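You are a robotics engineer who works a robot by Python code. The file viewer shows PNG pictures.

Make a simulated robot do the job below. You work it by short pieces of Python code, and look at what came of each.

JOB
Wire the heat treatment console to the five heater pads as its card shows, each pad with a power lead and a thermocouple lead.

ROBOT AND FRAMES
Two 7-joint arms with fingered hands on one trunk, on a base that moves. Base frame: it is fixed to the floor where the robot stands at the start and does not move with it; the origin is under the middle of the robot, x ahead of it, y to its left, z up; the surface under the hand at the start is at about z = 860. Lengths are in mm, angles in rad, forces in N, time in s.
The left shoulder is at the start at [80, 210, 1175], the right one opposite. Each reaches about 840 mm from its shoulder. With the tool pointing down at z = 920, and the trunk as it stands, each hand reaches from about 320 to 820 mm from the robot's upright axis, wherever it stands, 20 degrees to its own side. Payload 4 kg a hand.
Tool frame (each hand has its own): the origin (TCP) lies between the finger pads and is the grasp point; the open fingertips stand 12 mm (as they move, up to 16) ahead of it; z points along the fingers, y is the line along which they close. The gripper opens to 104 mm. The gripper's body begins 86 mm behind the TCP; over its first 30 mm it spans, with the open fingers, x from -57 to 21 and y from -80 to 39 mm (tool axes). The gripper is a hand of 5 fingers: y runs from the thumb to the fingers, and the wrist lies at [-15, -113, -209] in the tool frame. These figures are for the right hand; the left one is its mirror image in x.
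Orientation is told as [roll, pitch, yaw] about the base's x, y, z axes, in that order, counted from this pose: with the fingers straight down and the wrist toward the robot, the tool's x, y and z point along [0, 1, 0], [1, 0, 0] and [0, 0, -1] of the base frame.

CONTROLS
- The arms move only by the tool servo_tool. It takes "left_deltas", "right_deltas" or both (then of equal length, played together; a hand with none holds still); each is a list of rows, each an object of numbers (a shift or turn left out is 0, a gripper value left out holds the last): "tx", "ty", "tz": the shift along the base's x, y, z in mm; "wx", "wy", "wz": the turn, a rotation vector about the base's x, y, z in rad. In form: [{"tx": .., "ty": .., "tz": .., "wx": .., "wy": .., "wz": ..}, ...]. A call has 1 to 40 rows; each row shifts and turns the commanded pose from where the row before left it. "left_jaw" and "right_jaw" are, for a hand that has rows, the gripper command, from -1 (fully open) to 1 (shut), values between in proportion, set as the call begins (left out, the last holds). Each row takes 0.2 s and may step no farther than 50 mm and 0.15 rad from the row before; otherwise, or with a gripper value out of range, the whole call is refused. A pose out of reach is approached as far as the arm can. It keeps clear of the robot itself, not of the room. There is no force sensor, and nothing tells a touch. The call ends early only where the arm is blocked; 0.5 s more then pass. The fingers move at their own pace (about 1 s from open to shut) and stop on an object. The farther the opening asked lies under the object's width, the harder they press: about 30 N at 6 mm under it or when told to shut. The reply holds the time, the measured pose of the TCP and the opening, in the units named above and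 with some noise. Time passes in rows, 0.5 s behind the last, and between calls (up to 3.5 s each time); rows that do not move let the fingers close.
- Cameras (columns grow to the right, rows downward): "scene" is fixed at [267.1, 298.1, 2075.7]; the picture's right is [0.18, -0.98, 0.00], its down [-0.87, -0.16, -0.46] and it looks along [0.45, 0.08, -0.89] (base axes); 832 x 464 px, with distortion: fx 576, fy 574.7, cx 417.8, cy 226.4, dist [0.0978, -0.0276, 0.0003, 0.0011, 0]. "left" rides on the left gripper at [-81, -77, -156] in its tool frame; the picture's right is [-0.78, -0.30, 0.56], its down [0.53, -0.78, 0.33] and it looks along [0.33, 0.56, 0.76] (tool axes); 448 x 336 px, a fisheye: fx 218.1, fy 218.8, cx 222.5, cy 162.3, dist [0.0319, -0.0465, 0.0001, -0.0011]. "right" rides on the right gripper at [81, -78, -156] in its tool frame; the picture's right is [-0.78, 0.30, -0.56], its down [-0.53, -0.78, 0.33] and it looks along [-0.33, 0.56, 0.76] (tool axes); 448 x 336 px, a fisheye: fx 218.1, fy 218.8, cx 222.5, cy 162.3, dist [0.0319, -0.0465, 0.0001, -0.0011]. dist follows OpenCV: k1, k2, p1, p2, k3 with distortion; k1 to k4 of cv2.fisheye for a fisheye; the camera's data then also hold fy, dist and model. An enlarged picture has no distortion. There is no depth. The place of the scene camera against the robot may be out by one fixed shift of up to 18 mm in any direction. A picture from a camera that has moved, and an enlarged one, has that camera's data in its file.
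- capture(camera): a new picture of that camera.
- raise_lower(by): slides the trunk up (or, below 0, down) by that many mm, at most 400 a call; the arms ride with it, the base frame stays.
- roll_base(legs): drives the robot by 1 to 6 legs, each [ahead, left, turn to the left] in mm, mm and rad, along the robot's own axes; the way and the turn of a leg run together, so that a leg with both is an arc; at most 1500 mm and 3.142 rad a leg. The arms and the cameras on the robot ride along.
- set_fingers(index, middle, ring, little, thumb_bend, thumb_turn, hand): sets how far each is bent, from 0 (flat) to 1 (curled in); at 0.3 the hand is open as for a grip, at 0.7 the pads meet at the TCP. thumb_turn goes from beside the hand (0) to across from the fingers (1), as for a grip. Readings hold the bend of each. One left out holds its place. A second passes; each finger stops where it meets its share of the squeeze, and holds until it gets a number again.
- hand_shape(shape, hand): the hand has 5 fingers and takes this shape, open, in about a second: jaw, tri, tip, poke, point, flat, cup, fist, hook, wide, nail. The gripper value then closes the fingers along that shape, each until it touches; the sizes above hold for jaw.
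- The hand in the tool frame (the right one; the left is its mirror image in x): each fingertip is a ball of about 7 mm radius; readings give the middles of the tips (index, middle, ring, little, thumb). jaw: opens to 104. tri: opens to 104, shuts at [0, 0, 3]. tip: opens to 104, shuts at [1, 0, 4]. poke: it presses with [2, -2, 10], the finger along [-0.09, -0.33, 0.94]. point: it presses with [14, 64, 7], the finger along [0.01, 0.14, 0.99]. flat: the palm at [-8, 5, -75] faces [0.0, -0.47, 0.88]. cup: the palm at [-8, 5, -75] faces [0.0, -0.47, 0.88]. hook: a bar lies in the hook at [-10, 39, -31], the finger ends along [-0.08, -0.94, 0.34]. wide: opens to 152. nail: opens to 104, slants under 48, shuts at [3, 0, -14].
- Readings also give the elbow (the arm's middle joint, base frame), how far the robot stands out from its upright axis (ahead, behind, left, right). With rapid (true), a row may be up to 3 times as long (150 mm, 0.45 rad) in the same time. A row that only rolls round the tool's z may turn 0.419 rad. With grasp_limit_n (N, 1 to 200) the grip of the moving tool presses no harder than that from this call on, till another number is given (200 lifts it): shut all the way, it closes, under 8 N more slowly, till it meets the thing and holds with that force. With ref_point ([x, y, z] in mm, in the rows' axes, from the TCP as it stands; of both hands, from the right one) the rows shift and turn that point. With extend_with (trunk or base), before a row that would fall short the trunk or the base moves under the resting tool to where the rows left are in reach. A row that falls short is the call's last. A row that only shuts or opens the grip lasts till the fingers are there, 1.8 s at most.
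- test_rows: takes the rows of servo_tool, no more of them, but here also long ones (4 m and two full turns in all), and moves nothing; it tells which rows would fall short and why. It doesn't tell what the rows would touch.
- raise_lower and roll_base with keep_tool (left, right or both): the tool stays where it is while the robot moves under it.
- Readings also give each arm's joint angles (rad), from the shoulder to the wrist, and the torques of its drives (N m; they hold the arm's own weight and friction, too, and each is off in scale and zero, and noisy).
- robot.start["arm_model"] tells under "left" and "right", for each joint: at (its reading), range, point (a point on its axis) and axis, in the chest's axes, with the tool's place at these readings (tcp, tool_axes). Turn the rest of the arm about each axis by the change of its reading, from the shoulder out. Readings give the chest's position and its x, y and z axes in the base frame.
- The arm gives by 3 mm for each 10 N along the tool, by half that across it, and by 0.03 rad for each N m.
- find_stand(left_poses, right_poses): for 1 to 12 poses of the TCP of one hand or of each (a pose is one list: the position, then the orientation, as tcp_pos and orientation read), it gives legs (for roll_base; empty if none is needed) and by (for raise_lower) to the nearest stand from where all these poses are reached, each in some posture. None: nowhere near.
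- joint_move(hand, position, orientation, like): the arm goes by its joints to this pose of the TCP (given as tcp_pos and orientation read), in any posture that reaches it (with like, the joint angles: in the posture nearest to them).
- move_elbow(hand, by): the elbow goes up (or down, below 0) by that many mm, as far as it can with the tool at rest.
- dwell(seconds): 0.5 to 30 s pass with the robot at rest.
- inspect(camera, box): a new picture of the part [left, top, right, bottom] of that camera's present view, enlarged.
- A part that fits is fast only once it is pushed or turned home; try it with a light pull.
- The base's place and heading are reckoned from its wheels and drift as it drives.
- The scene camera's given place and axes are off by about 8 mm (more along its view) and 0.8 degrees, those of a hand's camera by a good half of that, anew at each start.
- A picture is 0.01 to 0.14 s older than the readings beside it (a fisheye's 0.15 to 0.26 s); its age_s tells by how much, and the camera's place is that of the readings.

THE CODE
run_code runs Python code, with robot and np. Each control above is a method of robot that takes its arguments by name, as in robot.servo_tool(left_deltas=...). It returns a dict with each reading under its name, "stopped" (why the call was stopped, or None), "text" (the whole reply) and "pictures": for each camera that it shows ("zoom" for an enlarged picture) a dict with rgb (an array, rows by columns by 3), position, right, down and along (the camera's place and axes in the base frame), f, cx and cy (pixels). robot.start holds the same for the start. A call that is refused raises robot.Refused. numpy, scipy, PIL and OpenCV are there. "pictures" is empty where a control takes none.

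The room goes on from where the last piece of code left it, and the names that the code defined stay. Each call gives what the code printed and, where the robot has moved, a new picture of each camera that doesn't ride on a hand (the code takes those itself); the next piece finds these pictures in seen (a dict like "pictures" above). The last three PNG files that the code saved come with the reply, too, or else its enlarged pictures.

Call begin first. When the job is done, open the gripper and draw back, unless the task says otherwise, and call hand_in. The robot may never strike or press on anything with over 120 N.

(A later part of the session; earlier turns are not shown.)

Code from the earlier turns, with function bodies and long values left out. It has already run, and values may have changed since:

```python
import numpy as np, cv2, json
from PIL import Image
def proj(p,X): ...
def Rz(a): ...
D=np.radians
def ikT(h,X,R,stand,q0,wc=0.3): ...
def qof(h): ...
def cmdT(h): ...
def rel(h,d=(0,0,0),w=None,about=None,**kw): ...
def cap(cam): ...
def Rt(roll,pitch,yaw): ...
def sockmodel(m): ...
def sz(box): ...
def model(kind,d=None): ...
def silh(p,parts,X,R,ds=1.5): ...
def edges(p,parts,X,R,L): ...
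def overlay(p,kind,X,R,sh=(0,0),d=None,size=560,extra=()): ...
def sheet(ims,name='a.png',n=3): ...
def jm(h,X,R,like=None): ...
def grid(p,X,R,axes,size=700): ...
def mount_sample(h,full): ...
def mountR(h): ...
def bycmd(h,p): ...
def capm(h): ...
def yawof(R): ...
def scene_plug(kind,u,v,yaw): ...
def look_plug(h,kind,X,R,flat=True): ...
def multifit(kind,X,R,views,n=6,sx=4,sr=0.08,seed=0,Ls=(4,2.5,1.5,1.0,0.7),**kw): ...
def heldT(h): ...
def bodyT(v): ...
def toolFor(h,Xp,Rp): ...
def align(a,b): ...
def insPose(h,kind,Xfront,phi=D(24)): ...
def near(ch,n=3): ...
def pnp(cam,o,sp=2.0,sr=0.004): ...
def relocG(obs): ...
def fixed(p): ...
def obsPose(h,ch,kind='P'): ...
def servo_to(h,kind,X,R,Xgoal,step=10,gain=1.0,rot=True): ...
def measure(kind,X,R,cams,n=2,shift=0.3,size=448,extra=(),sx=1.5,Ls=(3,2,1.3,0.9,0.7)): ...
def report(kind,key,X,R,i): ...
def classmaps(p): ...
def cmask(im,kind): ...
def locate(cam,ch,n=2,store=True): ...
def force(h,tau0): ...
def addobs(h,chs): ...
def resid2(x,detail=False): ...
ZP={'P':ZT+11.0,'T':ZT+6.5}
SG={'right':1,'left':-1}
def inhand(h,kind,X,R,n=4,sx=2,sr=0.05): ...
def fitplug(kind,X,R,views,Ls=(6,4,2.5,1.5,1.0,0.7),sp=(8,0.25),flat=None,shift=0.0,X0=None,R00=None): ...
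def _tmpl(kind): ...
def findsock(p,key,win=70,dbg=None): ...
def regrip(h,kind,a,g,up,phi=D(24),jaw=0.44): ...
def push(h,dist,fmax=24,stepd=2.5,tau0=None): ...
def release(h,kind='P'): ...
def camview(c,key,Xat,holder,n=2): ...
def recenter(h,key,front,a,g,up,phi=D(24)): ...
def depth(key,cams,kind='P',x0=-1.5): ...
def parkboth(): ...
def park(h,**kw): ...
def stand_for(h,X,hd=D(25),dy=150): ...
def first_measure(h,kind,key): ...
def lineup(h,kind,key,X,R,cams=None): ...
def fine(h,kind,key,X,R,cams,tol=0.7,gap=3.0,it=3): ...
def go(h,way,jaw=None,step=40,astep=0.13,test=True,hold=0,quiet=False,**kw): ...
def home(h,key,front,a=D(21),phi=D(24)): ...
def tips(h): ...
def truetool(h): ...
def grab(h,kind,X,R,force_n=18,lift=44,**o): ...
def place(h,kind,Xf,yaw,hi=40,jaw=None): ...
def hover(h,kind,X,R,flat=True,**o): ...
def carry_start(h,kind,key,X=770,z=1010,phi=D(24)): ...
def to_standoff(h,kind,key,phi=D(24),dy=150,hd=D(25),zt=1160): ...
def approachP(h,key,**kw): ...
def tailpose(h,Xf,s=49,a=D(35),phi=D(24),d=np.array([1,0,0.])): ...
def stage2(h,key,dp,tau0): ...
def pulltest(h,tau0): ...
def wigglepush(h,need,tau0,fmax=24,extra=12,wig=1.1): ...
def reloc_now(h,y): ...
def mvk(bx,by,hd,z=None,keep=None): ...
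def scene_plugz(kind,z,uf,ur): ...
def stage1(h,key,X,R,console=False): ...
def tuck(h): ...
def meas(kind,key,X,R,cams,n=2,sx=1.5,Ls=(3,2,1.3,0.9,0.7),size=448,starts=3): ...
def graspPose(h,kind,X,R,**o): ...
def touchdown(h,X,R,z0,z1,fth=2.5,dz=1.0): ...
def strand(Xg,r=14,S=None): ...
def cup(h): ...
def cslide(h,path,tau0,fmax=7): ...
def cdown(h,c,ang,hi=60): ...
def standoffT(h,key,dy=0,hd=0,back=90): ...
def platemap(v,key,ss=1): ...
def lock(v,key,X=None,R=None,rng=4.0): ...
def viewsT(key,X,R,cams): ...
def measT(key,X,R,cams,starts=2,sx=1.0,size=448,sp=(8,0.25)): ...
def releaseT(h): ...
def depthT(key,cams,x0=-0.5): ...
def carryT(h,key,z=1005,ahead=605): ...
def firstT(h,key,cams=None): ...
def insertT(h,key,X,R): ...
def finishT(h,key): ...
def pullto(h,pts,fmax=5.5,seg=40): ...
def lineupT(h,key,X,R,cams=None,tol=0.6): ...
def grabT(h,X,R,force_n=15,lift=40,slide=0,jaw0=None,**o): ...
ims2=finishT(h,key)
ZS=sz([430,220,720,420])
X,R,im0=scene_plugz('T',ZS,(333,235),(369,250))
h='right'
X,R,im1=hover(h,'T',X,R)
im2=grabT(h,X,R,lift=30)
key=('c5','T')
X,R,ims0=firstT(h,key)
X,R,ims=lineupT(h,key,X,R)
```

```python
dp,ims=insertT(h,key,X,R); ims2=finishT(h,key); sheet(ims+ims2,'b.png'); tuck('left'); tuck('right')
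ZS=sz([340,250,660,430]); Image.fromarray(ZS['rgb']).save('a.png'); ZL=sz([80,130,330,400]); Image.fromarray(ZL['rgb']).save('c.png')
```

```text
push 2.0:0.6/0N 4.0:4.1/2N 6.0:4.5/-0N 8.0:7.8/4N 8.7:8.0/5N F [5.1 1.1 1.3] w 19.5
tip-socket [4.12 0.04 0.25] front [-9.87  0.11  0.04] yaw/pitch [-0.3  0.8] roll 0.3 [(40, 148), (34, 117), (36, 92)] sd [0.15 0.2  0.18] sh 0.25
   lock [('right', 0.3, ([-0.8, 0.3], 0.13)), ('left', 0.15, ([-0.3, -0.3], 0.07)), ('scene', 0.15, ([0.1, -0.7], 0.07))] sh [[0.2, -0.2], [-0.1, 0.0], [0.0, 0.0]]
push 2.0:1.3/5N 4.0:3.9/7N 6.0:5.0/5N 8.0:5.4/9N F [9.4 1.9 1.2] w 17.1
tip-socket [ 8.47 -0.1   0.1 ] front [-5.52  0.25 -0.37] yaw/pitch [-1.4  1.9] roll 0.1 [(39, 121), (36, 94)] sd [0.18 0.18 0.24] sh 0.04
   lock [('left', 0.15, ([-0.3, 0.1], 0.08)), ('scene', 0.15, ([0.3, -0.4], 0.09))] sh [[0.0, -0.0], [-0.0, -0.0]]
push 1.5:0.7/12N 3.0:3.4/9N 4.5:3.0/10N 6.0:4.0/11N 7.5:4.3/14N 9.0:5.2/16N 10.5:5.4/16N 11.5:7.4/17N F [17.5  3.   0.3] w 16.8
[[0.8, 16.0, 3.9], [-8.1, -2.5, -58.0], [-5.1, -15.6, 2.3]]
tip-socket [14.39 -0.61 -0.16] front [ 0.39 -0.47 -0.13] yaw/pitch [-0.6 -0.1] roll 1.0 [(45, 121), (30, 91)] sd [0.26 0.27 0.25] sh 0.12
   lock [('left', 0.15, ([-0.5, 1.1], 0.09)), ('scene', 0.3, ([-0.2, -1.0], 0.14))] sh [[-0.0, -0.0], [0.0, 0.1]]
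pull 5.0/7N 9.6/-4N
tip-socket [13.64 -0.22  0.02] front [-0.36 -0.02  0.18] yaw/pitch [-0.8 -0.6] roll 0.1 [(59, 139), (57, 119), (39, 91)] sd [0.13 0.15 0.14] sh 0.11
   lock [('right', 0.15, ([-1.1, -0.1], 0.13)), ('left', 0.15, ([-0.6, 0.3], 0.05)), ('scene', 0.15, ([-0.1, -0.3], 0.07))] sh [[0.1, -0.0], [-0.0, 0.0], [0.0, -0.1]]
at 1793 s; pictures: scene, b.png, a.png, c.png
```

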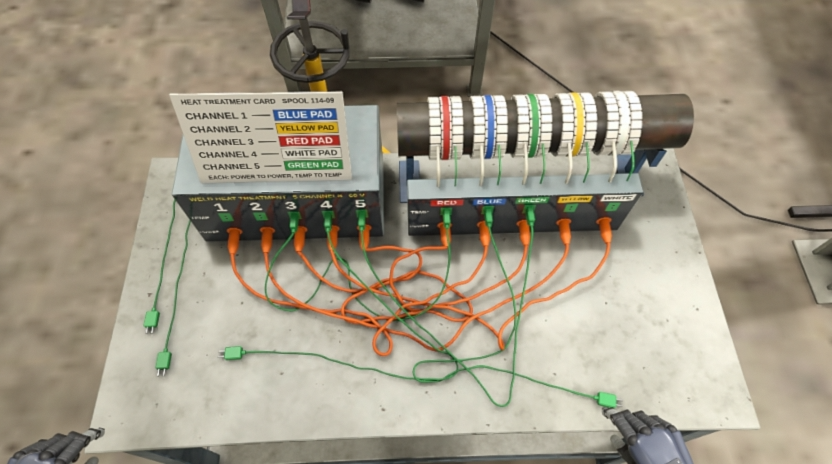

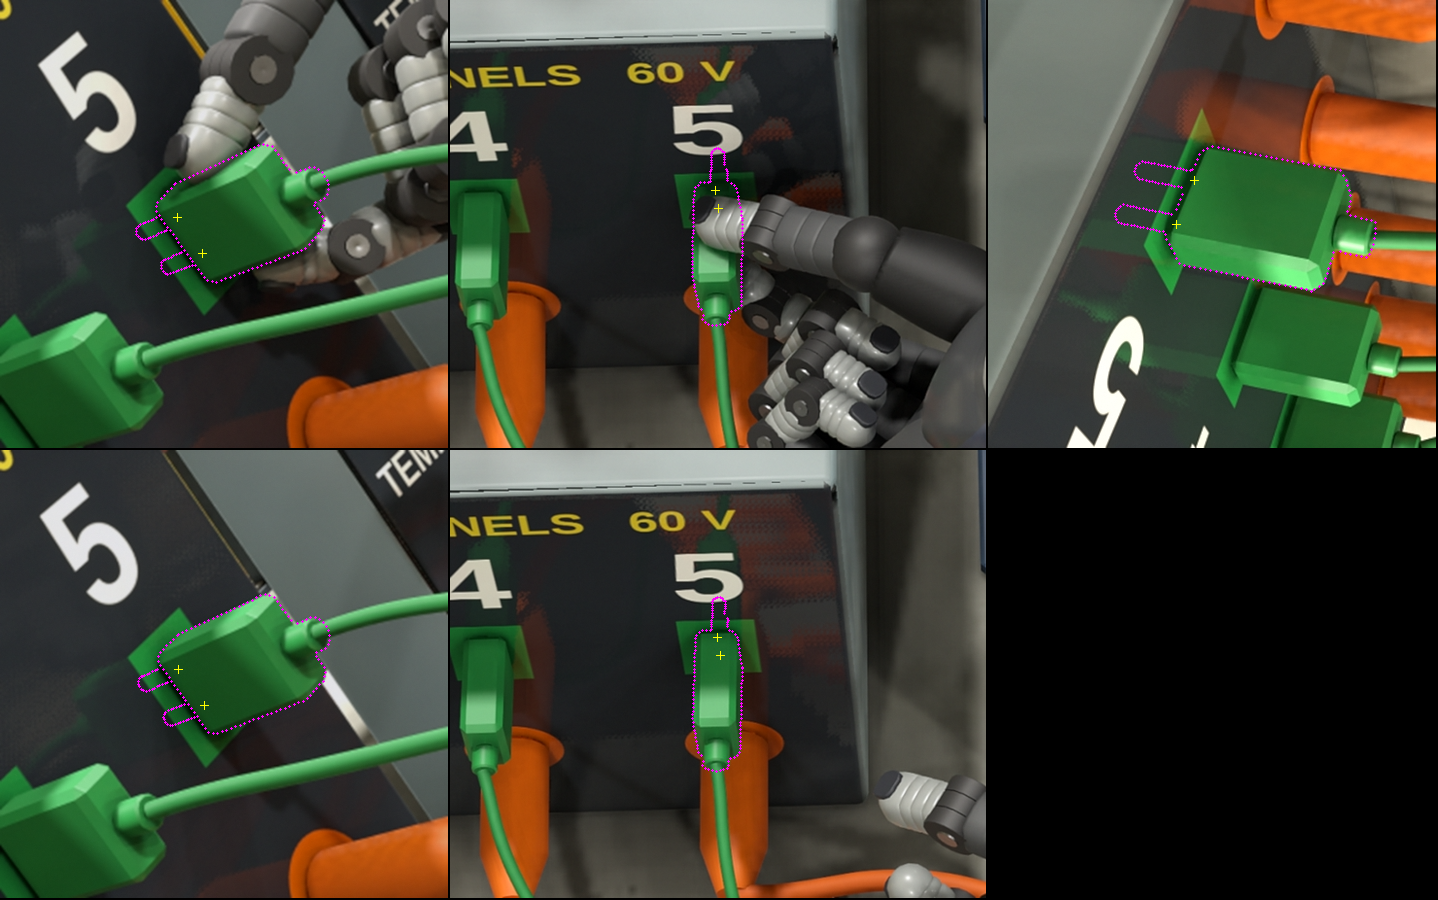

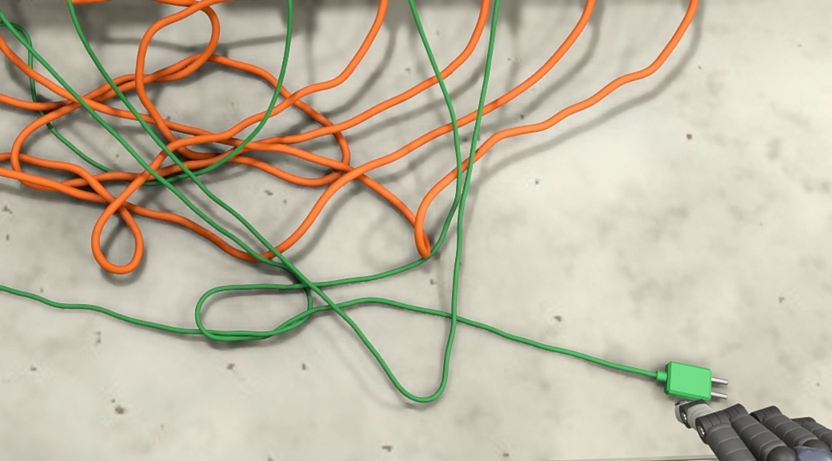

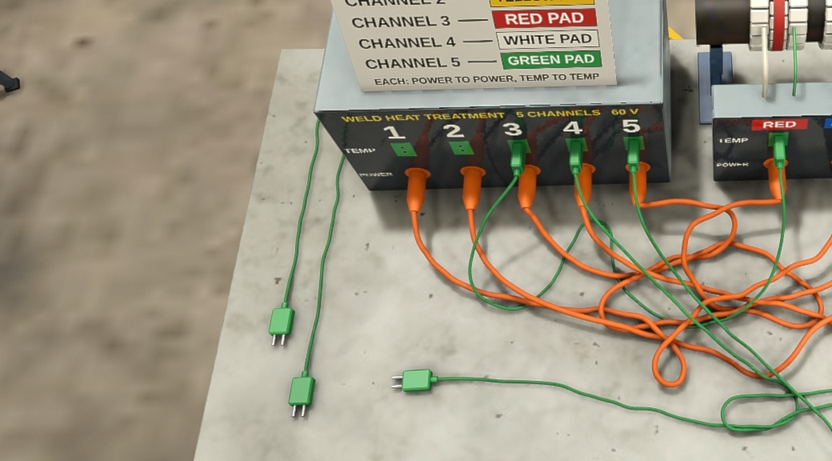

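```python
Xb,Rb,imb=scene_plugz('T',ZL,(300,404),(303,377)); Xa,Ra,ima=scene_plugz('T',ZL,(280,333),(284,308)); sheet([imb,ima])
for h_,Xp,Rp_,nm in (('left',Xb,Rb,'b'),('left',Xa,Ra,'a'),('right',Xa,Ra,'a'),('right',Xb,Rb,'b')):
    Xg,Rg=graspPose(h_,'T',Xp,Rp_); res=[]
    for by in range(300,1101,100):
        for hd in (-50,-35,-20,0,20,35,50):
            for bx in (60,150):
                if np.hypot(Xg[0]-bx,Xg[1]-by)>850 or SG[h_]*hd<0: continue
                st=(bx,by,D(hd),1160); r=[ikT(h_,Xg+[0,0,dz],Rg,st,qof(h_)) for dz in (0,110)]
                if max(t[1] for t in r)<1: res.append((round(min(t[2] for t in r),2),bx,by,hd))
    res.sort(reverse=True); print(h_,nm,res[:6],'| near:',[r for r in res if r[2]<=800][:4])
```

```text
scene plug [642.475 741.471 867.096] 179.90113771681249 [(100, 154)]
scene plug [732.423 781.465 867.102] 179.94231258381055 [(101, 152)]
left b [(np.float64(0.5), 150, 1100, -50), (np.float64(0.48), 150, 1000, -50), (np.float64(0.45), 150, 1000, -35), (np.float64(0.42), 150, 900, -35), (np.float64(0.41), 150, 900, -50), (np.float64(0.37), 150, 900, -20)] | near: [(np.float64(0.35), 150, 800, -35), (np.float64(0.32), 150, 800, -20), (np.float64(0.3), 150, 800, -50), (np.float64(0.24), 150, 700, -20)]
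left a [(np.float64(0.3), 150, 1000, -50), (np.float64(0.24), 150, 900, -50), (np.float64(0.22), 150, 900, -35), (np.float64(0.15), 150, 800, -35), (np.float64(0.15), 150, 800, -50), (np.float64(0.04), 150, 700, -35)] | near: [(np.float64(0.15), 150, 800, -35), (np.float64(0.15), 150, 800, -50), (np.float64(0.04), 150, 700, -35), (np.float64(0.03), 150, 700, -50)]
right a [(np.float64(0.29), 150, 600, 50), (np.float64(0.22), 150, 700, 50), (np.float64(0.21), 150, 700, 35), (np.float64(0.21), 150, 500, 50), (np.float64(0.13), 150, 800, 35), (np.float64(0.12), 150, 800, 50)] | near: [(np.float64(0.29), 150, 600, 50), (np.float64(0.22), 150, 700, 50), (np.float64(0.21), 150, 700, 35), (np.float64(0.21), 150, 500, 50)]
right b [(np.float64(0.5), 150, 400, 50), (np.float64(0.47), 150, 500, 50), (np.float64(0.45), 150, 500, 35), (np.float64(0.41), 150, 600, 35), (np.float64(0.4), 150, 600, 50), (np.float64(0.37), 150, 600, 20)] | near: [(np.float64(0.5), 150, 400, 50), (np.float64(0.47), 150, 500, 50), (np.float64(0.45), 150, 500, 35), (np.float64(0.41), 150, 600, 35)]
at 1793 s; pictures: a.png
```

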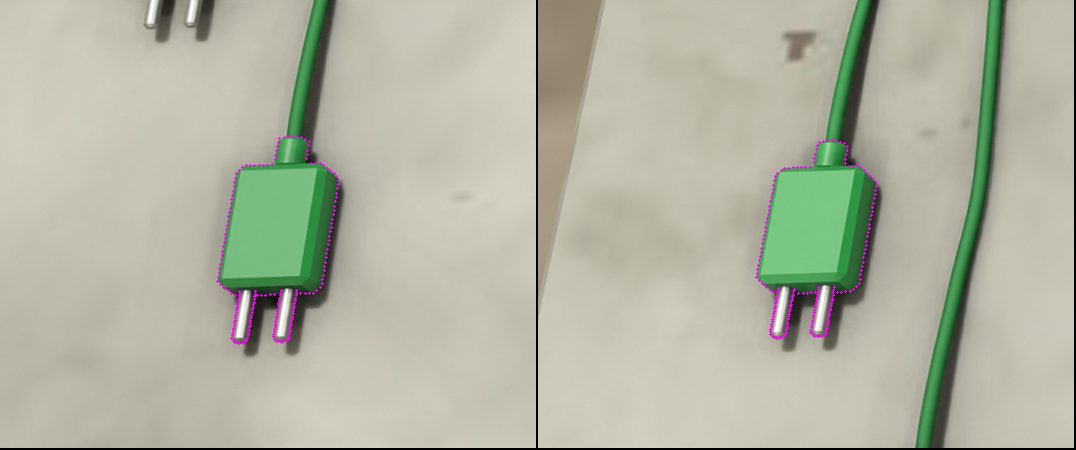

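```python
h='left'; mvk(140,800,0,1160)
go(h,[([740,730,1050],Rt(0,-0.7,-0.5))],hold=2); reloc_now(h,620)
park(h); mvk(145,800,D(-30),1160)
Xg,Rg=graspPose(h,'T',Xb,Rb); _,Rm=graspPose(h,'T',Xb,Rz(D(-135)))
go(h,[([640,780,1030],Rm)],step=25,astep=0.1); print(qof(h))
X,R,im1=hover(h,'T',Xb,Rb); print(qof(h)); sheet([im1])
```

```text
stand [ 140.576  788.212   -0.016 1162.1  ]
reloc [-0.012  2.26   3.406] [4] cost 0.2
stand [ 139.494  795.258   -0.534 1162.1  ]
[ 1.075  0.869 -0.628  1.843  1.415 -1.766  0.326]
hover [ 0.83  -0.565 -0.07 ] -359.7 [(53, 147)]
hover2 [ 0.88   0.837 -0.106] [(57, 147)] at [644.185 741.743 866.921] [-1.    -0.015  0.001]
[ 0.841  1.042 -1.035  1.114  1.723 -1.724 -0.616]
at 1814 s; pictures: scene, a.png
```

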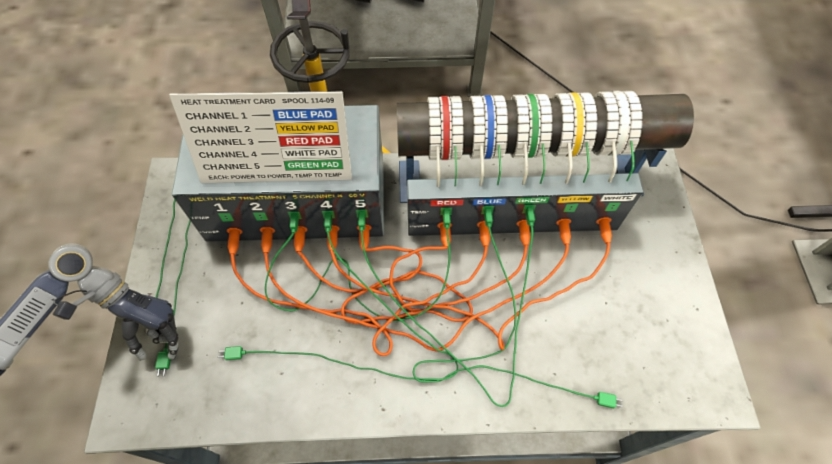

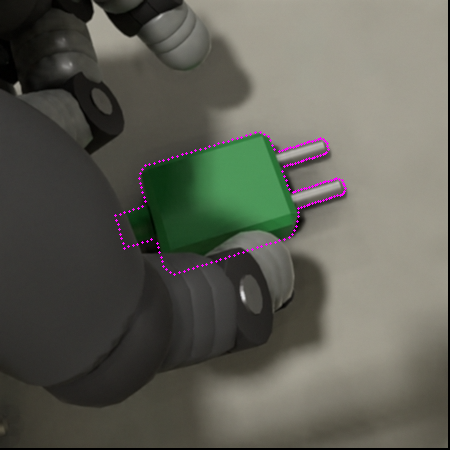

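```python
im2=grabT(h,X,R,lift=30)
_,Rm=graspPose(h,'T',Xb,Rz(D(-140))); go(h,[([610,680,950],Rm)],step=15,astep=0.08)
_,Rm=graspPose(h,'T',Xb,Rz(D(-110))); go(h,[([610,560,980],Rm)],step=15,astep=0.08); print(qof(h))
im3=inhand(h,'T',*heldT(h),n=3); sheet([im2,im3])
```

```text
down [ 0.537 -0.203  1.9  ] [ 0.659 -0.872 -1.222]
w 21.5 [[0.7, 15.8, 3.7], [8.5, -3.2, -51.6], [-0.4, -18.7, 2.9]] [ 0.024 -0.389 -1.325]
tips [[-0.1, 15.9, 3.9], [8.4, -2.1, -58.2], [-0.2, -19.5, 3.1]]
in hand [-14.   -0.9  17.2] dir [-0.837 -0.03   0.546] tilt 33.1 moved [-1.3  0.1 -2.4] [(55, 147)] w 19.9
pinch centre in plug frame [-19.   -1.7   3.8] roll 2.6
[ 0.597  0.935 -1.121  1.911  0.616 -1.365  1.321]
in hand [-13.6  -0.6  18. ] dir [-0.844 -0.034  0.536] tilt 32.4 moved [ 0.2 -0.3 -0.9] [(50, 147)] w 19.9
at 1825 s; pictures: scene, a.png
```

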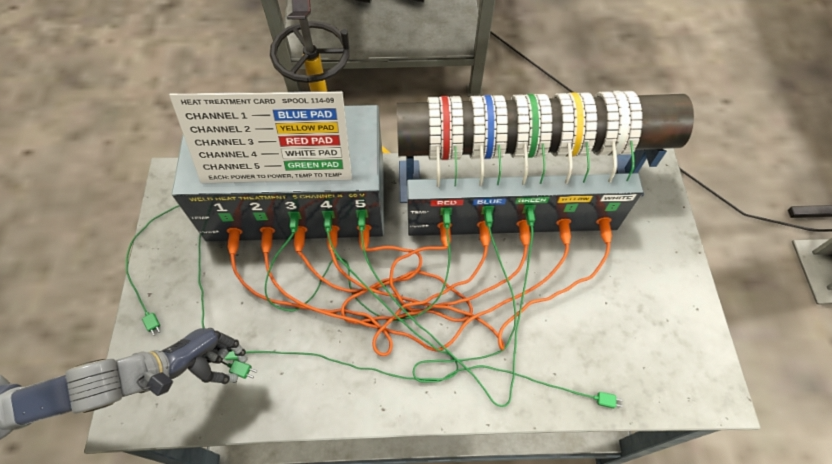

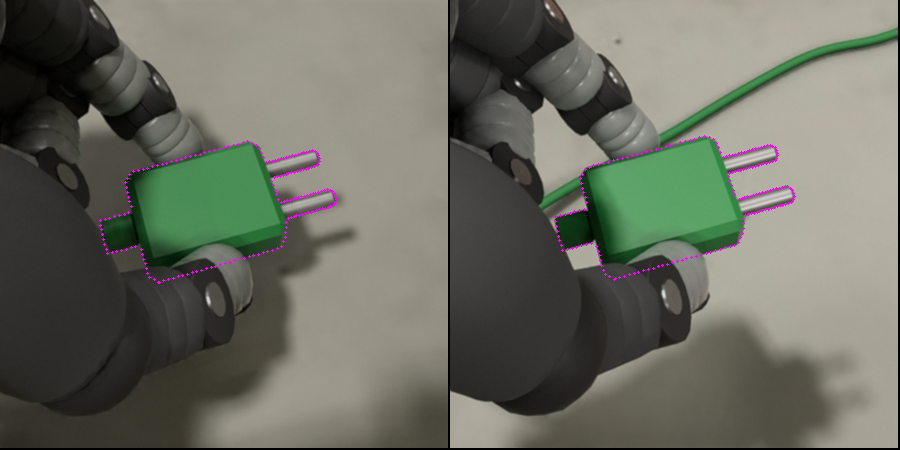

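```python
key=('c2','T'); mvk(130,560,0,1160,keep='left'); print(cmdT(h)[0],qof(h))
carryT(h,key,z=1010); standoffT(h,key); X,R,ims0=firstT(h,key); X,R,ims=lineupT(h,key,X,R); sheet(ims0+ims)
```

```text
stand [ 140.103  567.413   -0.015 1160.9  ]
[609.222 553.568 980.2  ] [ 0.637  0.979 -1.122  1.829  1.107 -1.229  0.778]
stand [ 160.125  545.345    0.    1160.4  ]
q [ 0.335  0.944 -0.717  1.234  1.157 -1.197  2.562]
reloc [-0.002 -0.211 -0.854] [4, 4] cost 1.9
in hand [-13.9  -0.2  18. ] dir [-0.864 -0.03   0.503] tilt 30.2 moved [ 0.2  0.1 -0.4] [(67, 149)] w 19.0
tip-socket [-76.47   4.79  14.25] front [-90.47   4.41  14.42] yaw/pitch [ 1.5 -0.7] roll 2.3 [(61, 150), (75, 132), (80, 103)] sd [0.16 0.21 0.18] sh 0.17
   sig [('left', 0.25), ('right', 0.25), ('scene', 0.25)]
pinch in plug frame [-18.2   0.8   3.4]
tip-socket [-30.52   0.03   0.35] front [-44.52  -0.13   0.37] yaw/pitch [ 0.7 -0.1] roll 0.1 [(80, 149), (69, 123), (78, 101)] sd [0.19 0.22 0.22] sh 0.21
   sig [('left', 0.25), ('right', 0.5), ('scene', 0.25)]
F [-1.896  1.024  1.314]
camera at full depth X 905 z 1055
tip-socket [-4.23  0.52  1.36] front [-18.23   0.49   1.4 ] yaw/pitch [ 0.2 -0.2] roll 0.2 [(39, 149), (49, 117), (57, 99)] sd [0.16 0.16 0.15] sh 0.03
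   lock [('left', 0.3, ([0.0, -0.4], 0.14)), ('right', 0.15, ([0.0, 0.8], 0.09)), ('scene', 0.15, ([0.7, 0.2], 0.11))] sh [[0.0, 0.0], [-0.0, -0.0], [-0.0, -0.0]]
F [-2.281  0.982  2.1  ]
tip-socket [-3.35  0.16 -0.13] front [-17.35   0.18  -0.11] yaw/pitch [-0.1 -0.1] roll 0.0 [(42, 149), (47, 117), (57, 99)] sd [0.16 0.16 0.15] sh 0.28
   lock [('left', 0.3, ([-0.2, -0.3], 0.15)), ('right', 0.15, ([0.2, 1.2], 0.08)), ('scene', 0.15, ([1.0, 0.1], 0.1))] sh [[0.3, 0.0], [-0.0, -0.1], [0.0, 0.0]]
at 1854 s; pictures: scene, a.png
```

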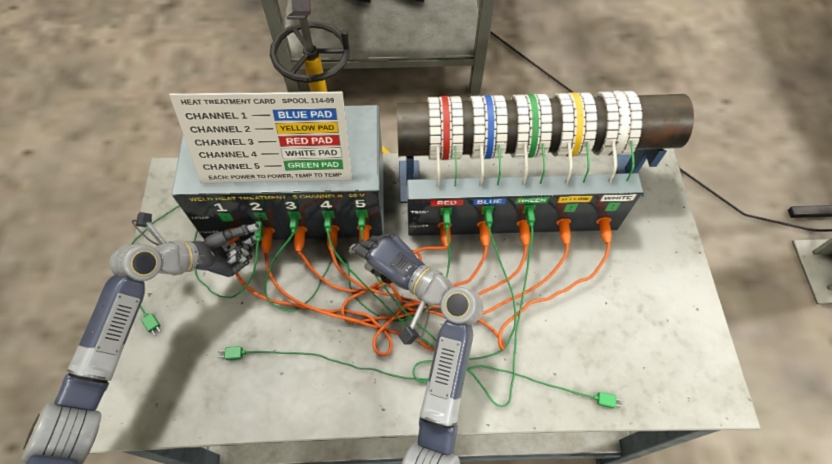

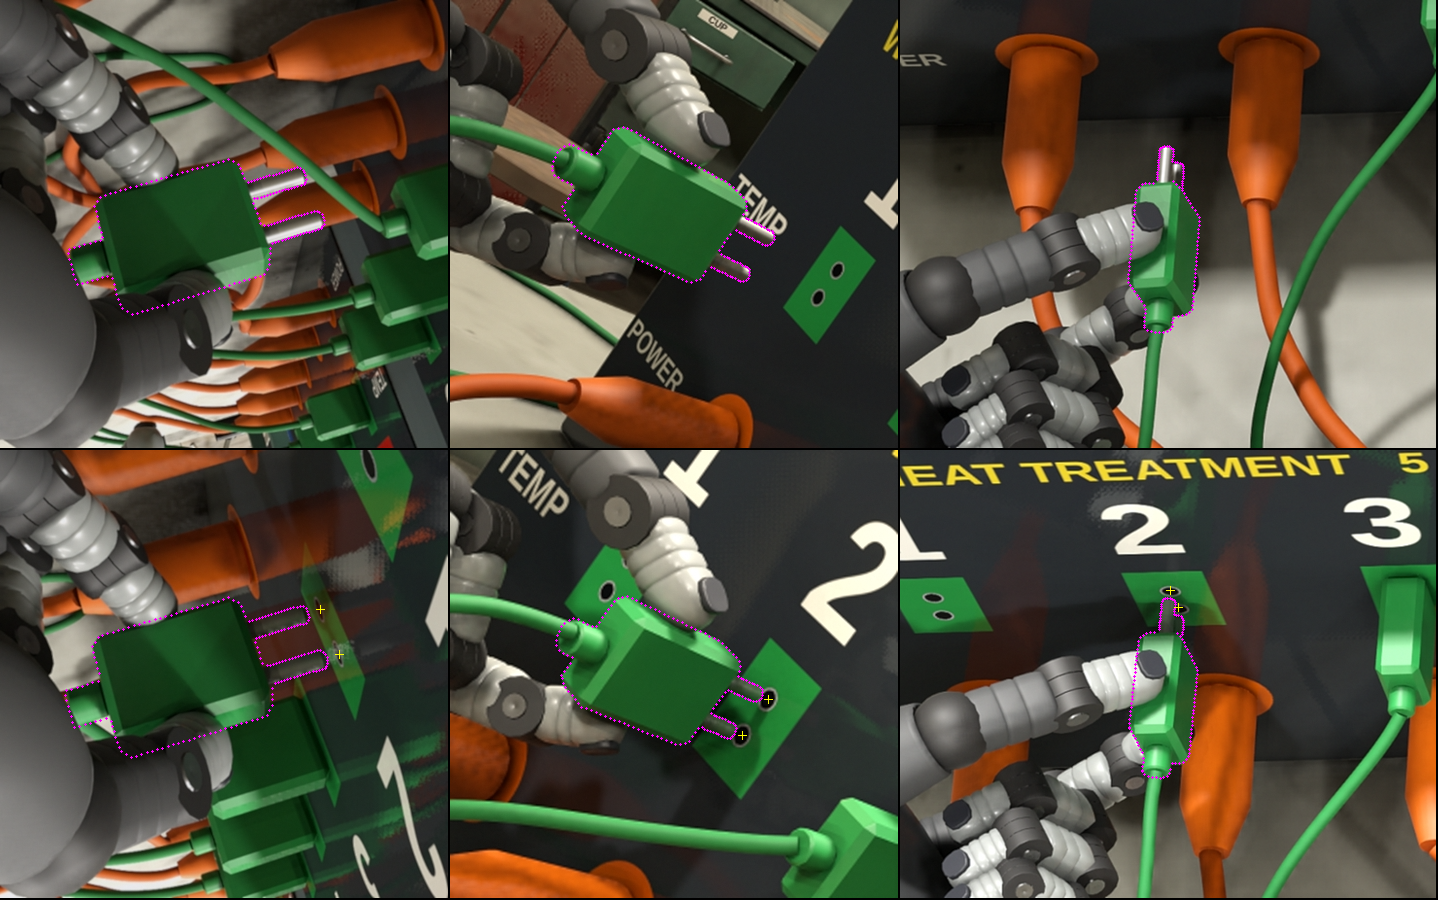

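```python
dp,ims=insertT(h,key,X,R); ims2=finishT(h,key); sheet(ims+ims2,'b.png'); tuck('left'); tuck('right')
ZL=sz([100,190,300,380]); Image.fromarray(ZL['rgb']).save('a.png')
```

```text
push 2.0:-0.1/2N 4.0:3.1/2N 6.0:5.3/-0N 8.0:6.3/1N 9.4:7.4/4N F [ 3.9 -1.2  0.9] w 19.6
tip-socket [3.25 0.05 0.07] front [-10.75   0.14   0.22] yaw/pitch [-0.4 -0.6] roll 0.0 [(20, 149), (40, 116), (49, 100)] sd [0.17 0.18 0.18] sh 0.37
   lock [('left', 0.3, ([0.3, -0.5], 0.21)), ('right', 0.15, ([0.6, 1.4], 0.07)), ('scene', 0.15, ([0.5, -0.4], 0.1))] sh [[0.4, -0.2], [-0.1, -0.1], [0.1, -0.0]]
push 2.0:1.4/7N 4.0:3.6/5N 6.0:5.0/10N F [ 9.7 -2.4 -0.9] w 16.1
tip-socket [ 7.47 -0.04  0.07] front [-6.52  0.34 -0.27] yaw/pitch [-1.6  1.4] roll 0.8 [(47, 117), (49, 103)] sd [0.2  0.19 0.22] sh 0.04
   lock [('right', 0.15, ([0.7, 0.3], 0.07)), ('scene', 0.15, ([0.7, -0.5], 0.09))] sh [[0.0, 0.0], [-0.0, 0.0]]
push 1.5:0.3/10N 3.0:-0.1/13N 4.5:1.7/13N 6.0:2.4/15N 7.5:4.6/16N 9.0:6.1/17N 10.5:6.6/20N F [19.9 -4.   0. ] w 15.8
[[-0.6, 17.1, 3.6], [8.0, -1.9, -58.6], [1.0, -15.2, 2.7]]
tip-socket [13.78  0.05 -0.27] front [-0.22  0.17 -0.01] yaw/pitch [-0.5 -1.1] roll 0.9 [(50, 121), (40, 101)] sd [0.21 0.2  0.24] sh 0.03
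   lock [('right', 0.15, ([0.6, 0.7], 0.08)), ('scene', 0.15, ([0.5, -0.7], 0.11))] sh [[0.0, -0.0], [-0.0, 0.0]]
pull 5.0/9N 10.0/-5N
tip-socket [13.55 -0.27 -0.28] front [-0.44 -0.17  0.24] yaw/pitch [-0.4 -2.1] roll 0.2 [(46, 139), (46, 120), (48, 98)] sd [0.13 0.16 0.14] sh 0.09
   lock [('left', 0.15, ([-0.4, -0.1], 0.09)), ('right', 0.15, ([-0.1, 0.1], 0.07)), ('scene', 0.15, ([0.2, 0.1], 0.06))] sh [[0.1, 0.1], [-0.0, 0.0], [-0.0, 0.1]]
at 1883 s; pictures: scene, b.png, a.png
```

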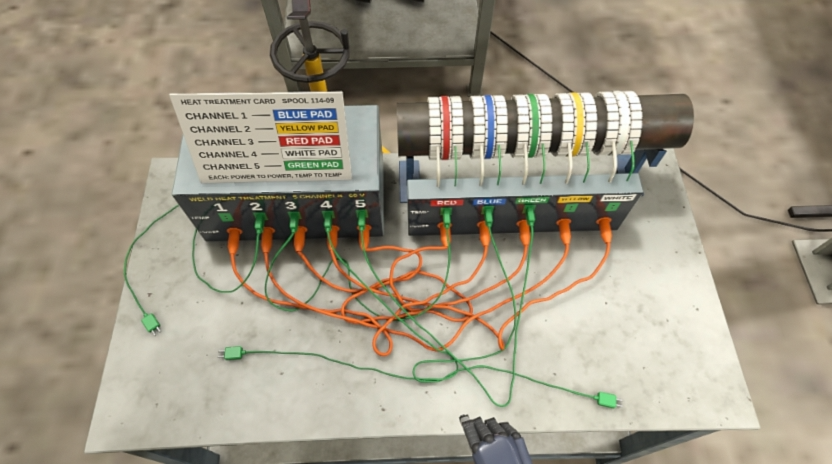

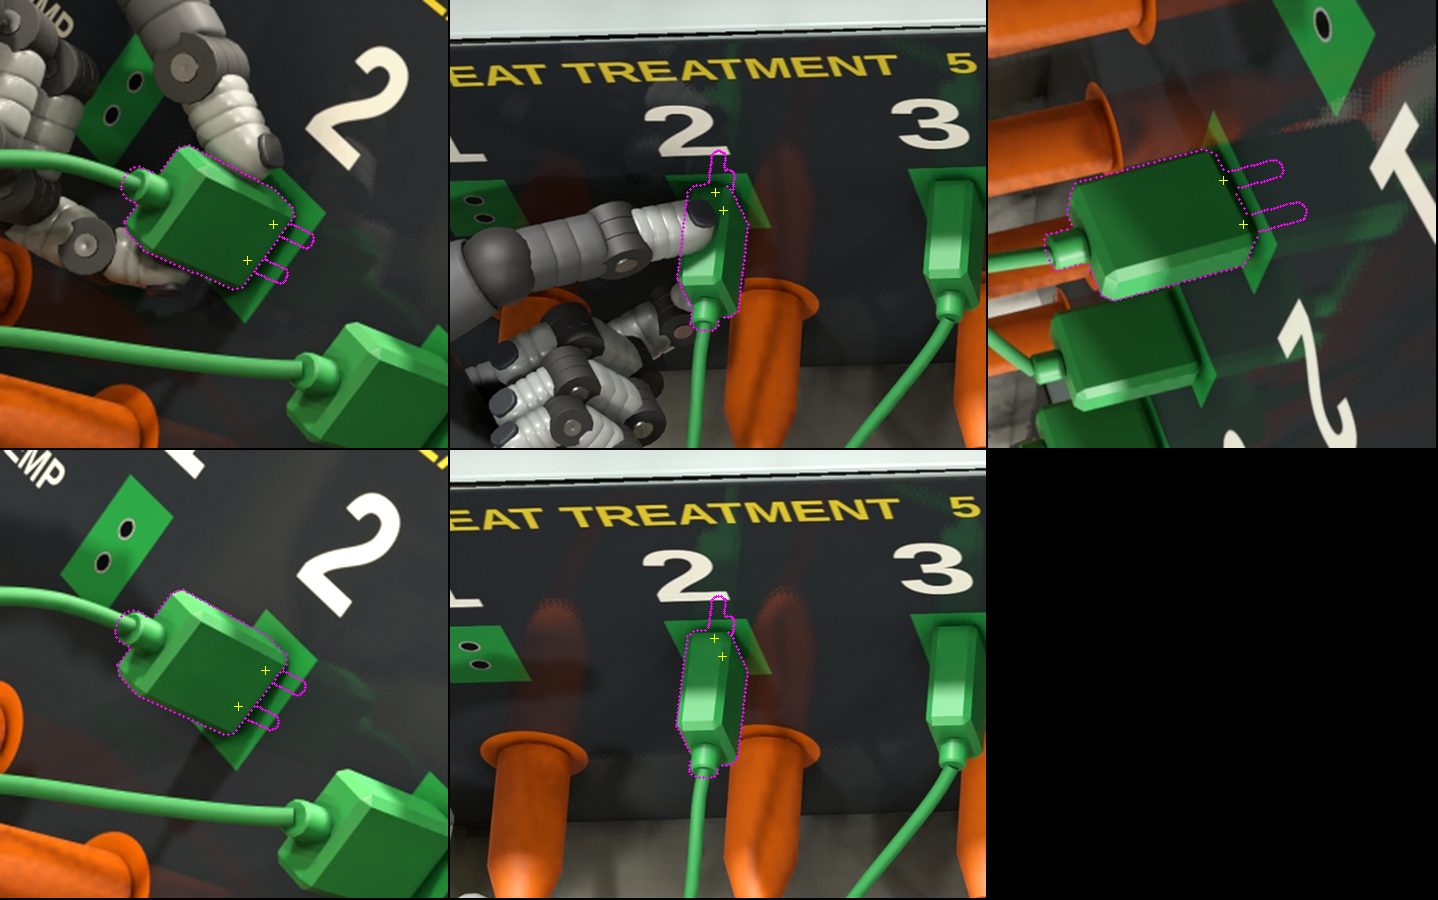

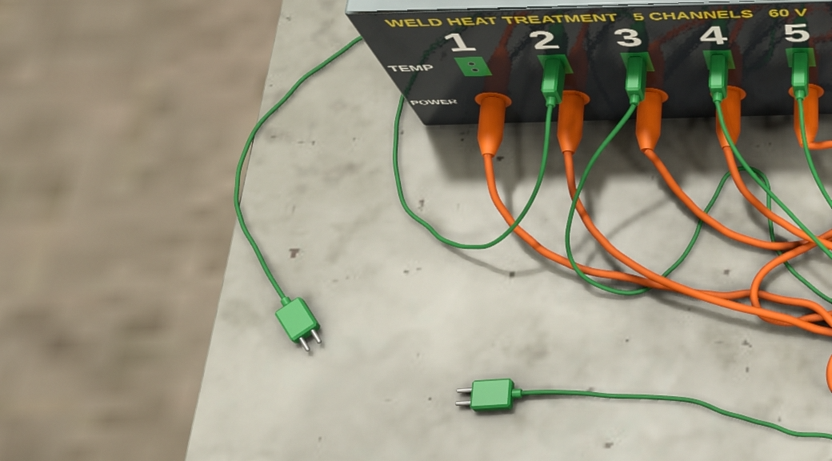

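```python
Xa,Ra,ima=scene_plugz('T',ZL,(306,333),(287,305)); sheet([ima])
def best(h_,Xp,yw,n=2,bys=range(-300,301,100),bxs=(60,150)):
    Xg,Rg=graspPose(h_,'T',np.array([Xp[0],Xp[1],ZP['T']]),Rz(D(yw))); res=[]
    for dy in bys:
        for hd in (-30,0,30):
            for bx in bxs:
                st=(bx,Xp[1]+dy,D(hd),1160); r=[ikT(h_,Xg+[0,0,dz],Rg,st,Q0[h_]) for dz in (0,110)]
                if max(t[1] for t in r)<1: res.append((round(float(min(t[2] for t in r)),2),bx,dy,hd))
    res.sort(reverse=True); return res[:n],[r for r in res if r[3]==0][:1]
Q0={'left':np.array([0.3,0.9,-0.3,1.4,0.6,-1.5,1.2]),'right':np.array([0.3,0.9,-0.3,1.4,0.6,-1.5,1.2])}
for yw in (-20,10,40):
    print(yw,'L',best('left',(700,-130),yw,bys=(-200,-50,100,250)),'R',best('right',(700,-130),yw,bys=(-200,-50,100,250)))
print(best('left',Xa,np.degrees(yawof(Ra)),bys=(-200,-100,0)))
```

```text
scene plug [728.009 771.96  867.087] -142.8890241311625 [(93, 144)]
-20 L ([(0.57, 60, -200, 30), (0.55, 60, -50, 30)], [(0.47, 60, -50, 0)]) R ([(0.52, 150, 100, 30), (0.52, 60, 250, 0)], [(0.52, 60, 250, 0)])
10 L ([(0.54, 60, -50, -30), (0.53, 60, -200, 0)], [(0.53, 60, -200, 0)]) R ([(0.55, 60, 250, -30), (0.5, 60, 100, 0)], [(0.5, 60, 100, 0)])
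40 L ([(0.49, 150, -200, -30), (0.43, 60, -200, -30)], [(0.32, 150, -200, 0)]) R ([(0.79, 60, 250, -30), (0.7, 60, 100, -30)], [(0.55, 60, -200, 0)])
([(0.51, 150, 0, -30), (0.5, 150, 0, 0)], [(0.5, 150, 0, 0)])
at 1883 s; pictures: a.png
```

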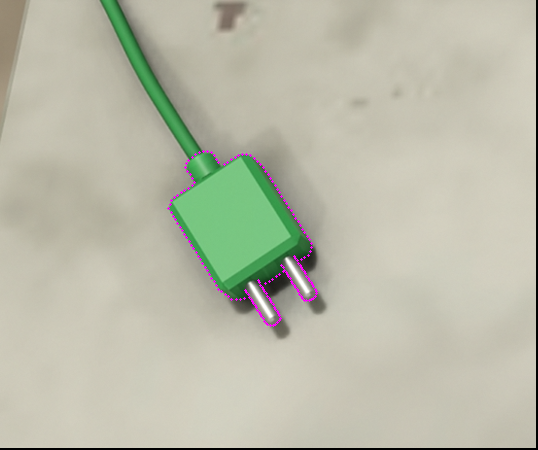

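```python
h='left'; mvk(140,760,0,1160)
go(h,[([740,730,1050],Rt(0,-0.7,-0.5))],hold=2); reloc_now(h,620)
X,R,im1=hover(h,'T',Xa,Ra); im2=grabT(h,X,R,lift=30)
_,Rm=graspPose(h,'T',X,Rz(D(-120))); go(h,[([620,660,950],Rm)],step=15,astep=0.08)
_,Rm=graspPose(h,'T',X,Rz(D(-90))); go(h,[([590,560,970],Rm)],step=15,astep=0.08); sheet([im1,im2])
```

```text
stand [ 133.187  762.365    0.001 1161.3  ]
reloc: too few 2
hover [ 1.709 -1.473  0.092] -0.5 [(41, 148)]
hover2 [-0.141 -0.024 -0.097] [(46, 146)] at [729.578 770.463 867.082] [-0.801 -0.598 -0.001]
down [ 0.364 -0.121  0.604] [ 0.735 -0.491 -4.189]
w 20.5 [[-0.8, 14.0, 3.8], [7.7, -2.3, -53.6], [-1.1, -20.4, 2.4]] [ 0.312  0.327 -2.183]
tips [[0.0, 15.3, 4.5], [8.4, -3.5, -57.8], [-1.0, -19.5, 3.2]]
in hand [-14.   -1.6  17.7] dir [-0.848 -0.007  0.53 ] tilt 32.0 moved [-1.8 -0.4 -2. ] [(51, 148)] w 19.6
pinch centre in plug frame [-18.8  -0.2   4.7] roll -6.2
at 1908 s; pictures: scene, a.png
```

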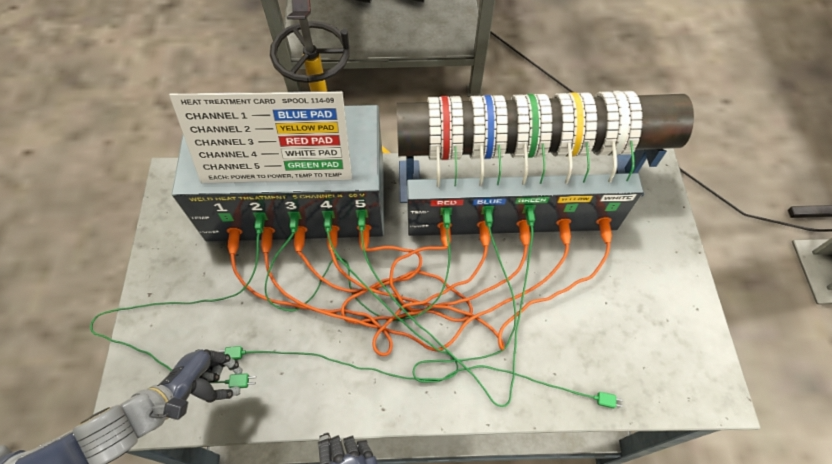

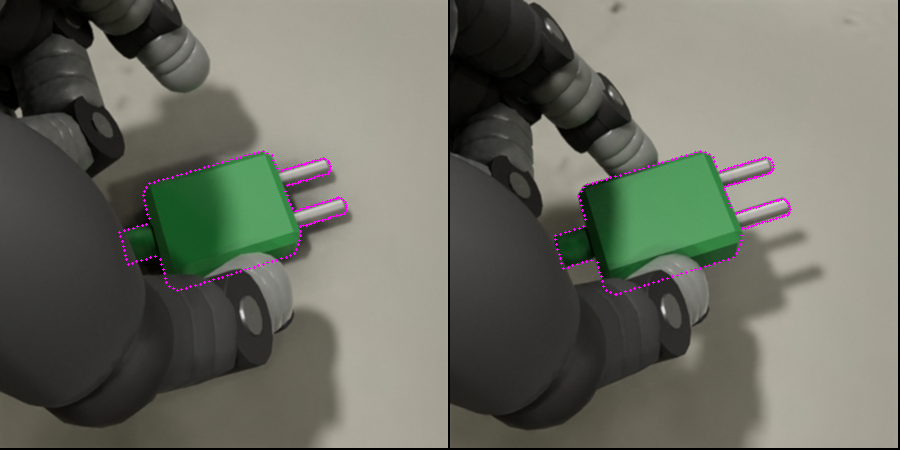

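```python
mvk(-20,400,0,1160,keep='left')
_,Rm=graspPose(h,'T',X,Rz(D(-50))); go(h,[([560,450,960],Rm)],step=15,astep=0.08); print(qof(h))
mvk(-30,300,0,1160,keep='left'); inhand(h,'T',*heldT(h),n=3)
X,R,im=place(h,'T',[605,385],D(8),hi=40,jaw=0.2); print(qof(h))
rel(h,(0,0,70)); tuck(h); X,R,im0=scene_plug('T',*proj(cap('scene'),X-R[:,0]*17)[0],np.degrees(yawof(R))); sheet([im,im0])
```

```text
stand [ -13.798  393.597    0.006 1161.1  ]
[ 0.213  0.731 -0.803  1.782  0.002 -1.607  1.545]
stand [ -27.843  302.776    0.004 1161.7  ]
in hand [-14.   -1.6  18. ] dir [-0.842  0.01   0.539] tilt 32.6 moved [ 0.  -0.1 -0.3] [(56, 147)] w 18.7
placed -1.5 [ 0.756 -0.011 -1.384]
lies at [605.797 375.065 867.27 ] -11.87275581604961 [(62, 154)]
[-0.239  0.984 -0.625  1.073 -0.321 -2.012  2.365]
Traceback (most recent call last):
  File "code196", line 5, in <module>
    rel(h,(0,0,70)); tuck(h); X,R,im0=scene_plug('T',*proj(cap('scene'),X-R[:,0]*17)[0],np.degrees(yawof(R))); sheet([im,im0])
                     ~~~~^^^
  File "code104", line 4, in tuck
    go(h,[(bodyT([300,s*400,-60]),Rz(standT()[2])@Rt(0,-0.7,-s*0.4))])
    ~~^^^^^^^^^^^^^^^^^^^^^^^^^^^^^^^^^^^^^^^^^^^^^^^^^^^^^^^^^^^^^^^^
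  File "code61", line 11, in go
    if 'would fall short' in t: raise RuntimeError(t[:400])
                                ^^^^^^^^^^^^^^^^^^^^^^^^^^^
RuntimeError: left hand would fall short: row 9, 10, 11, 12, 13, 14, 15, 16 (row 9: the arm would meet the robot's body; short by 7.0 mm and 0.035 rad; another posture of the arm reaches the last pose; with extend_with the robot looks for a place from which the rows are in reach)
left fingertips at the last pose, as now bent (base frame): [[164.0, 721.0, 1115.0], [110.0, 744.0, 1133.0], [106.0, 761.0, 1138.0],
at 1934 s; pictures: scene, 5048_zoom.png, 5066_zoom.png
```

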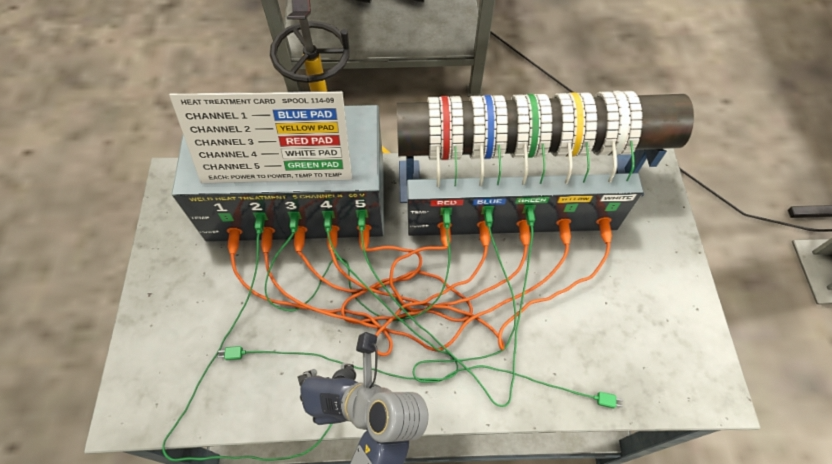

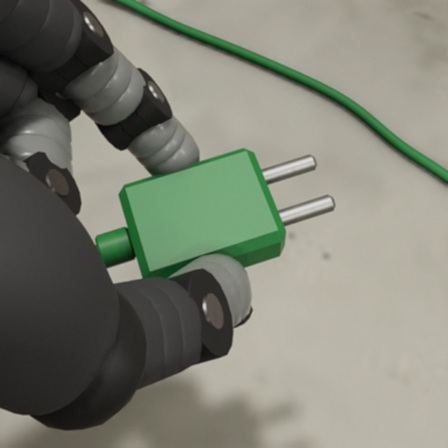

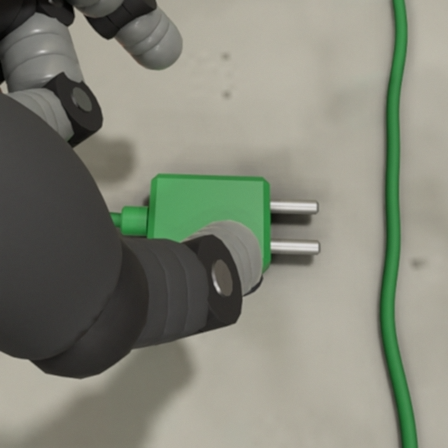

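```python
Xp,Rp_=X,R
_,Rm=graspPose('left','T',X,Rz(D(-70))); go('left',[([580,480,1030],Rm)],step=20,astep=0.1); print(qof('left')); tuck('left'); print(qof('left'))
X,R,im0=scene_plug('T',*proj(cap('scene'),Xp-Rp_[:,0]*17)[0],np.degrees(yawof(Rp_)))
Xg,Rg=graspPose('right','T',X,R)
for st in [(-30,600,0),(-30,500,0),(-80,550,0),(30,600,-20),(-30,650,-20),(-30,400,20),(-100,450,0)]:
    s_=(st[0],st[1],D(st[2]),1160); r=[ikT('right',Xg+[0,0,dz],Rg,s_,Q0['right']) for dz in (0,110)]; print(st,[(round(t[1],1),round(t[2],2)) for t in r],r[0][0].round(2))
sheet([im0])
```

```text
[-0.143  0.867  0.367  1.641  0.108 -1.696  0.4  ]
[ 1.335  0.661  0.192  2.004  1.705 -2.016 -0.475]
scene plug [601.176 372.267 867.1  ] -11.97128472327973 [(82, 148)]
(-30, 600, 0) [(np.float64(0.0), np.float64(0.53)), (np.float64(0.0), np.float64(0.55))] [-0.64  0.74  0.61  1.24 -1.19 -1.48  1.94]
(-30, 500, 0) [(np.float64(0.0), np.float64(0.5)), (np.float64(0.0), np.float64(0.48))] [-0.85  0.9   0.77  1.04 -1.41 -1.51  2.14]
(-80, 550, 0) [(np.float64(0.0), np.float64(0.53)), (np.float64(0.0), np.float64(0.48))] [-0.57  0.93  0.51  0.88 -1.23 -1.48  2.13]
(30, 600, -20) [(np.float64(0.0), np.float64(0.51)), (np.float64(0.0), np.float64(0.5))] [-0.94  0.79  0.52  1.14 -1.17 -1.5   2.01]
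(-30, 650, -20) [(np.float64(0.0), np.float64(0.57)), (np.float64(0.0), np.float64(0.47))] [-0.63  0.91  0.24  0.86 -0.99 -1.44  2.07]
(-30, 400, 20) [(np.float64(0.0), np.float64(0.49)), (np.float64(0.0), np.float64(0.45))] [-0.85  0.95  1.06  1.17 -1.64 -1.52  2.2 ]
(-100, 450, 0) [(np.float64(0.0), np.float64(0.32)), (np.float64(0.0), np.float64(0.33))] [-0.54  1.18  0.16  0.35 -1.01 -1.57  2.49]
at 1941 s; pictures: scene, a.png
```

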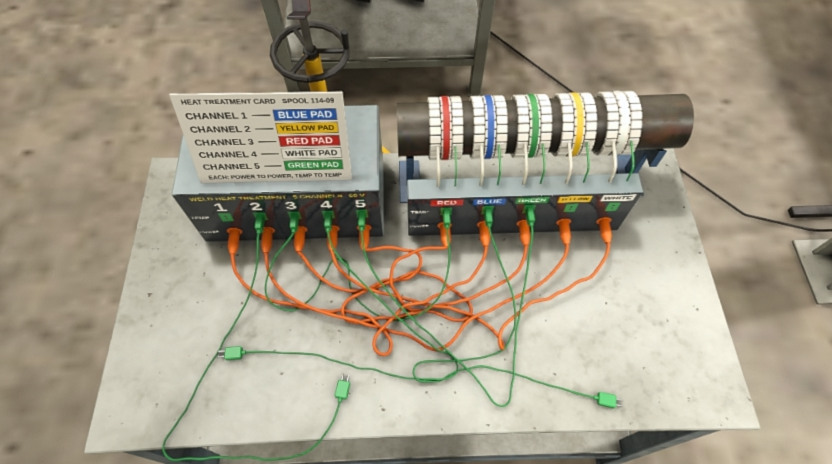

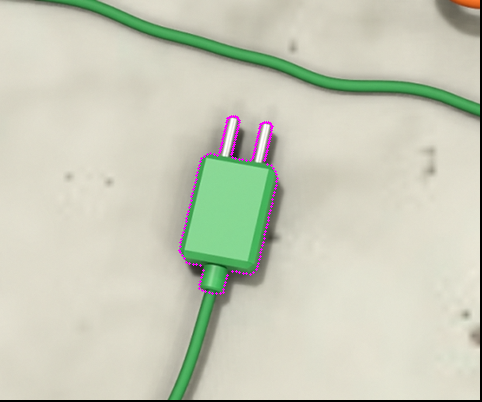

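```python
h='right'; mvk(-30,580,0,1160)
_,Rm=graspPose(h,'T',X,Rz(D(45))); go(h,[([560,360,1030],Rm)],step=25,astep=0.1); print(qof(h))
X,R,im1=hover(h,'T',X,R); print(qof(h)); im2=grabT(h,X,R,lift=30); sheet([im1,im2])
```

```text
stand [ -33.989  571.877    0.007 1162.6  ]
[ 0.49   0.85  -0.552  1.815  0.234 -1.691  1.223]
hover [ 0.648 -4.911  0.003] -0.9 [(58, 149)]
hover2 [-0.087  2.152 -0.098] [(59, 149)] at [601.736 369.507 867.004] [ 0.976 -0.218  0.   ]
[-0.328  0.737  0.019  1.246 -0.89  -1.763  2.042]
down [-1.654 -1.046  1.905] [ 0.153 -0.359 -3.39 ]
w 21.4 [[-0.6, 15.9, 4.2], [-8.5, -3.2, -54.0], [1.0, -19.2, 3.0]] [-0.208 -0.845 -3.624]
tips [[-0.1, 16.5, 3.5], [-8.6, -1.9, -59.7], [0.4, -19.3, 3.1]]
in hand [14.   0.4 16.5] dir [0.832 0.009 0.554] tilt 33.7 moved [ 0.6 -1.4 -1.2] [(63, 148)] w 20.9
pinch centre in plug frame [-18.8   1.7   3.2] roll 0.9
at 1963 s; pictures: scene, a.png
```

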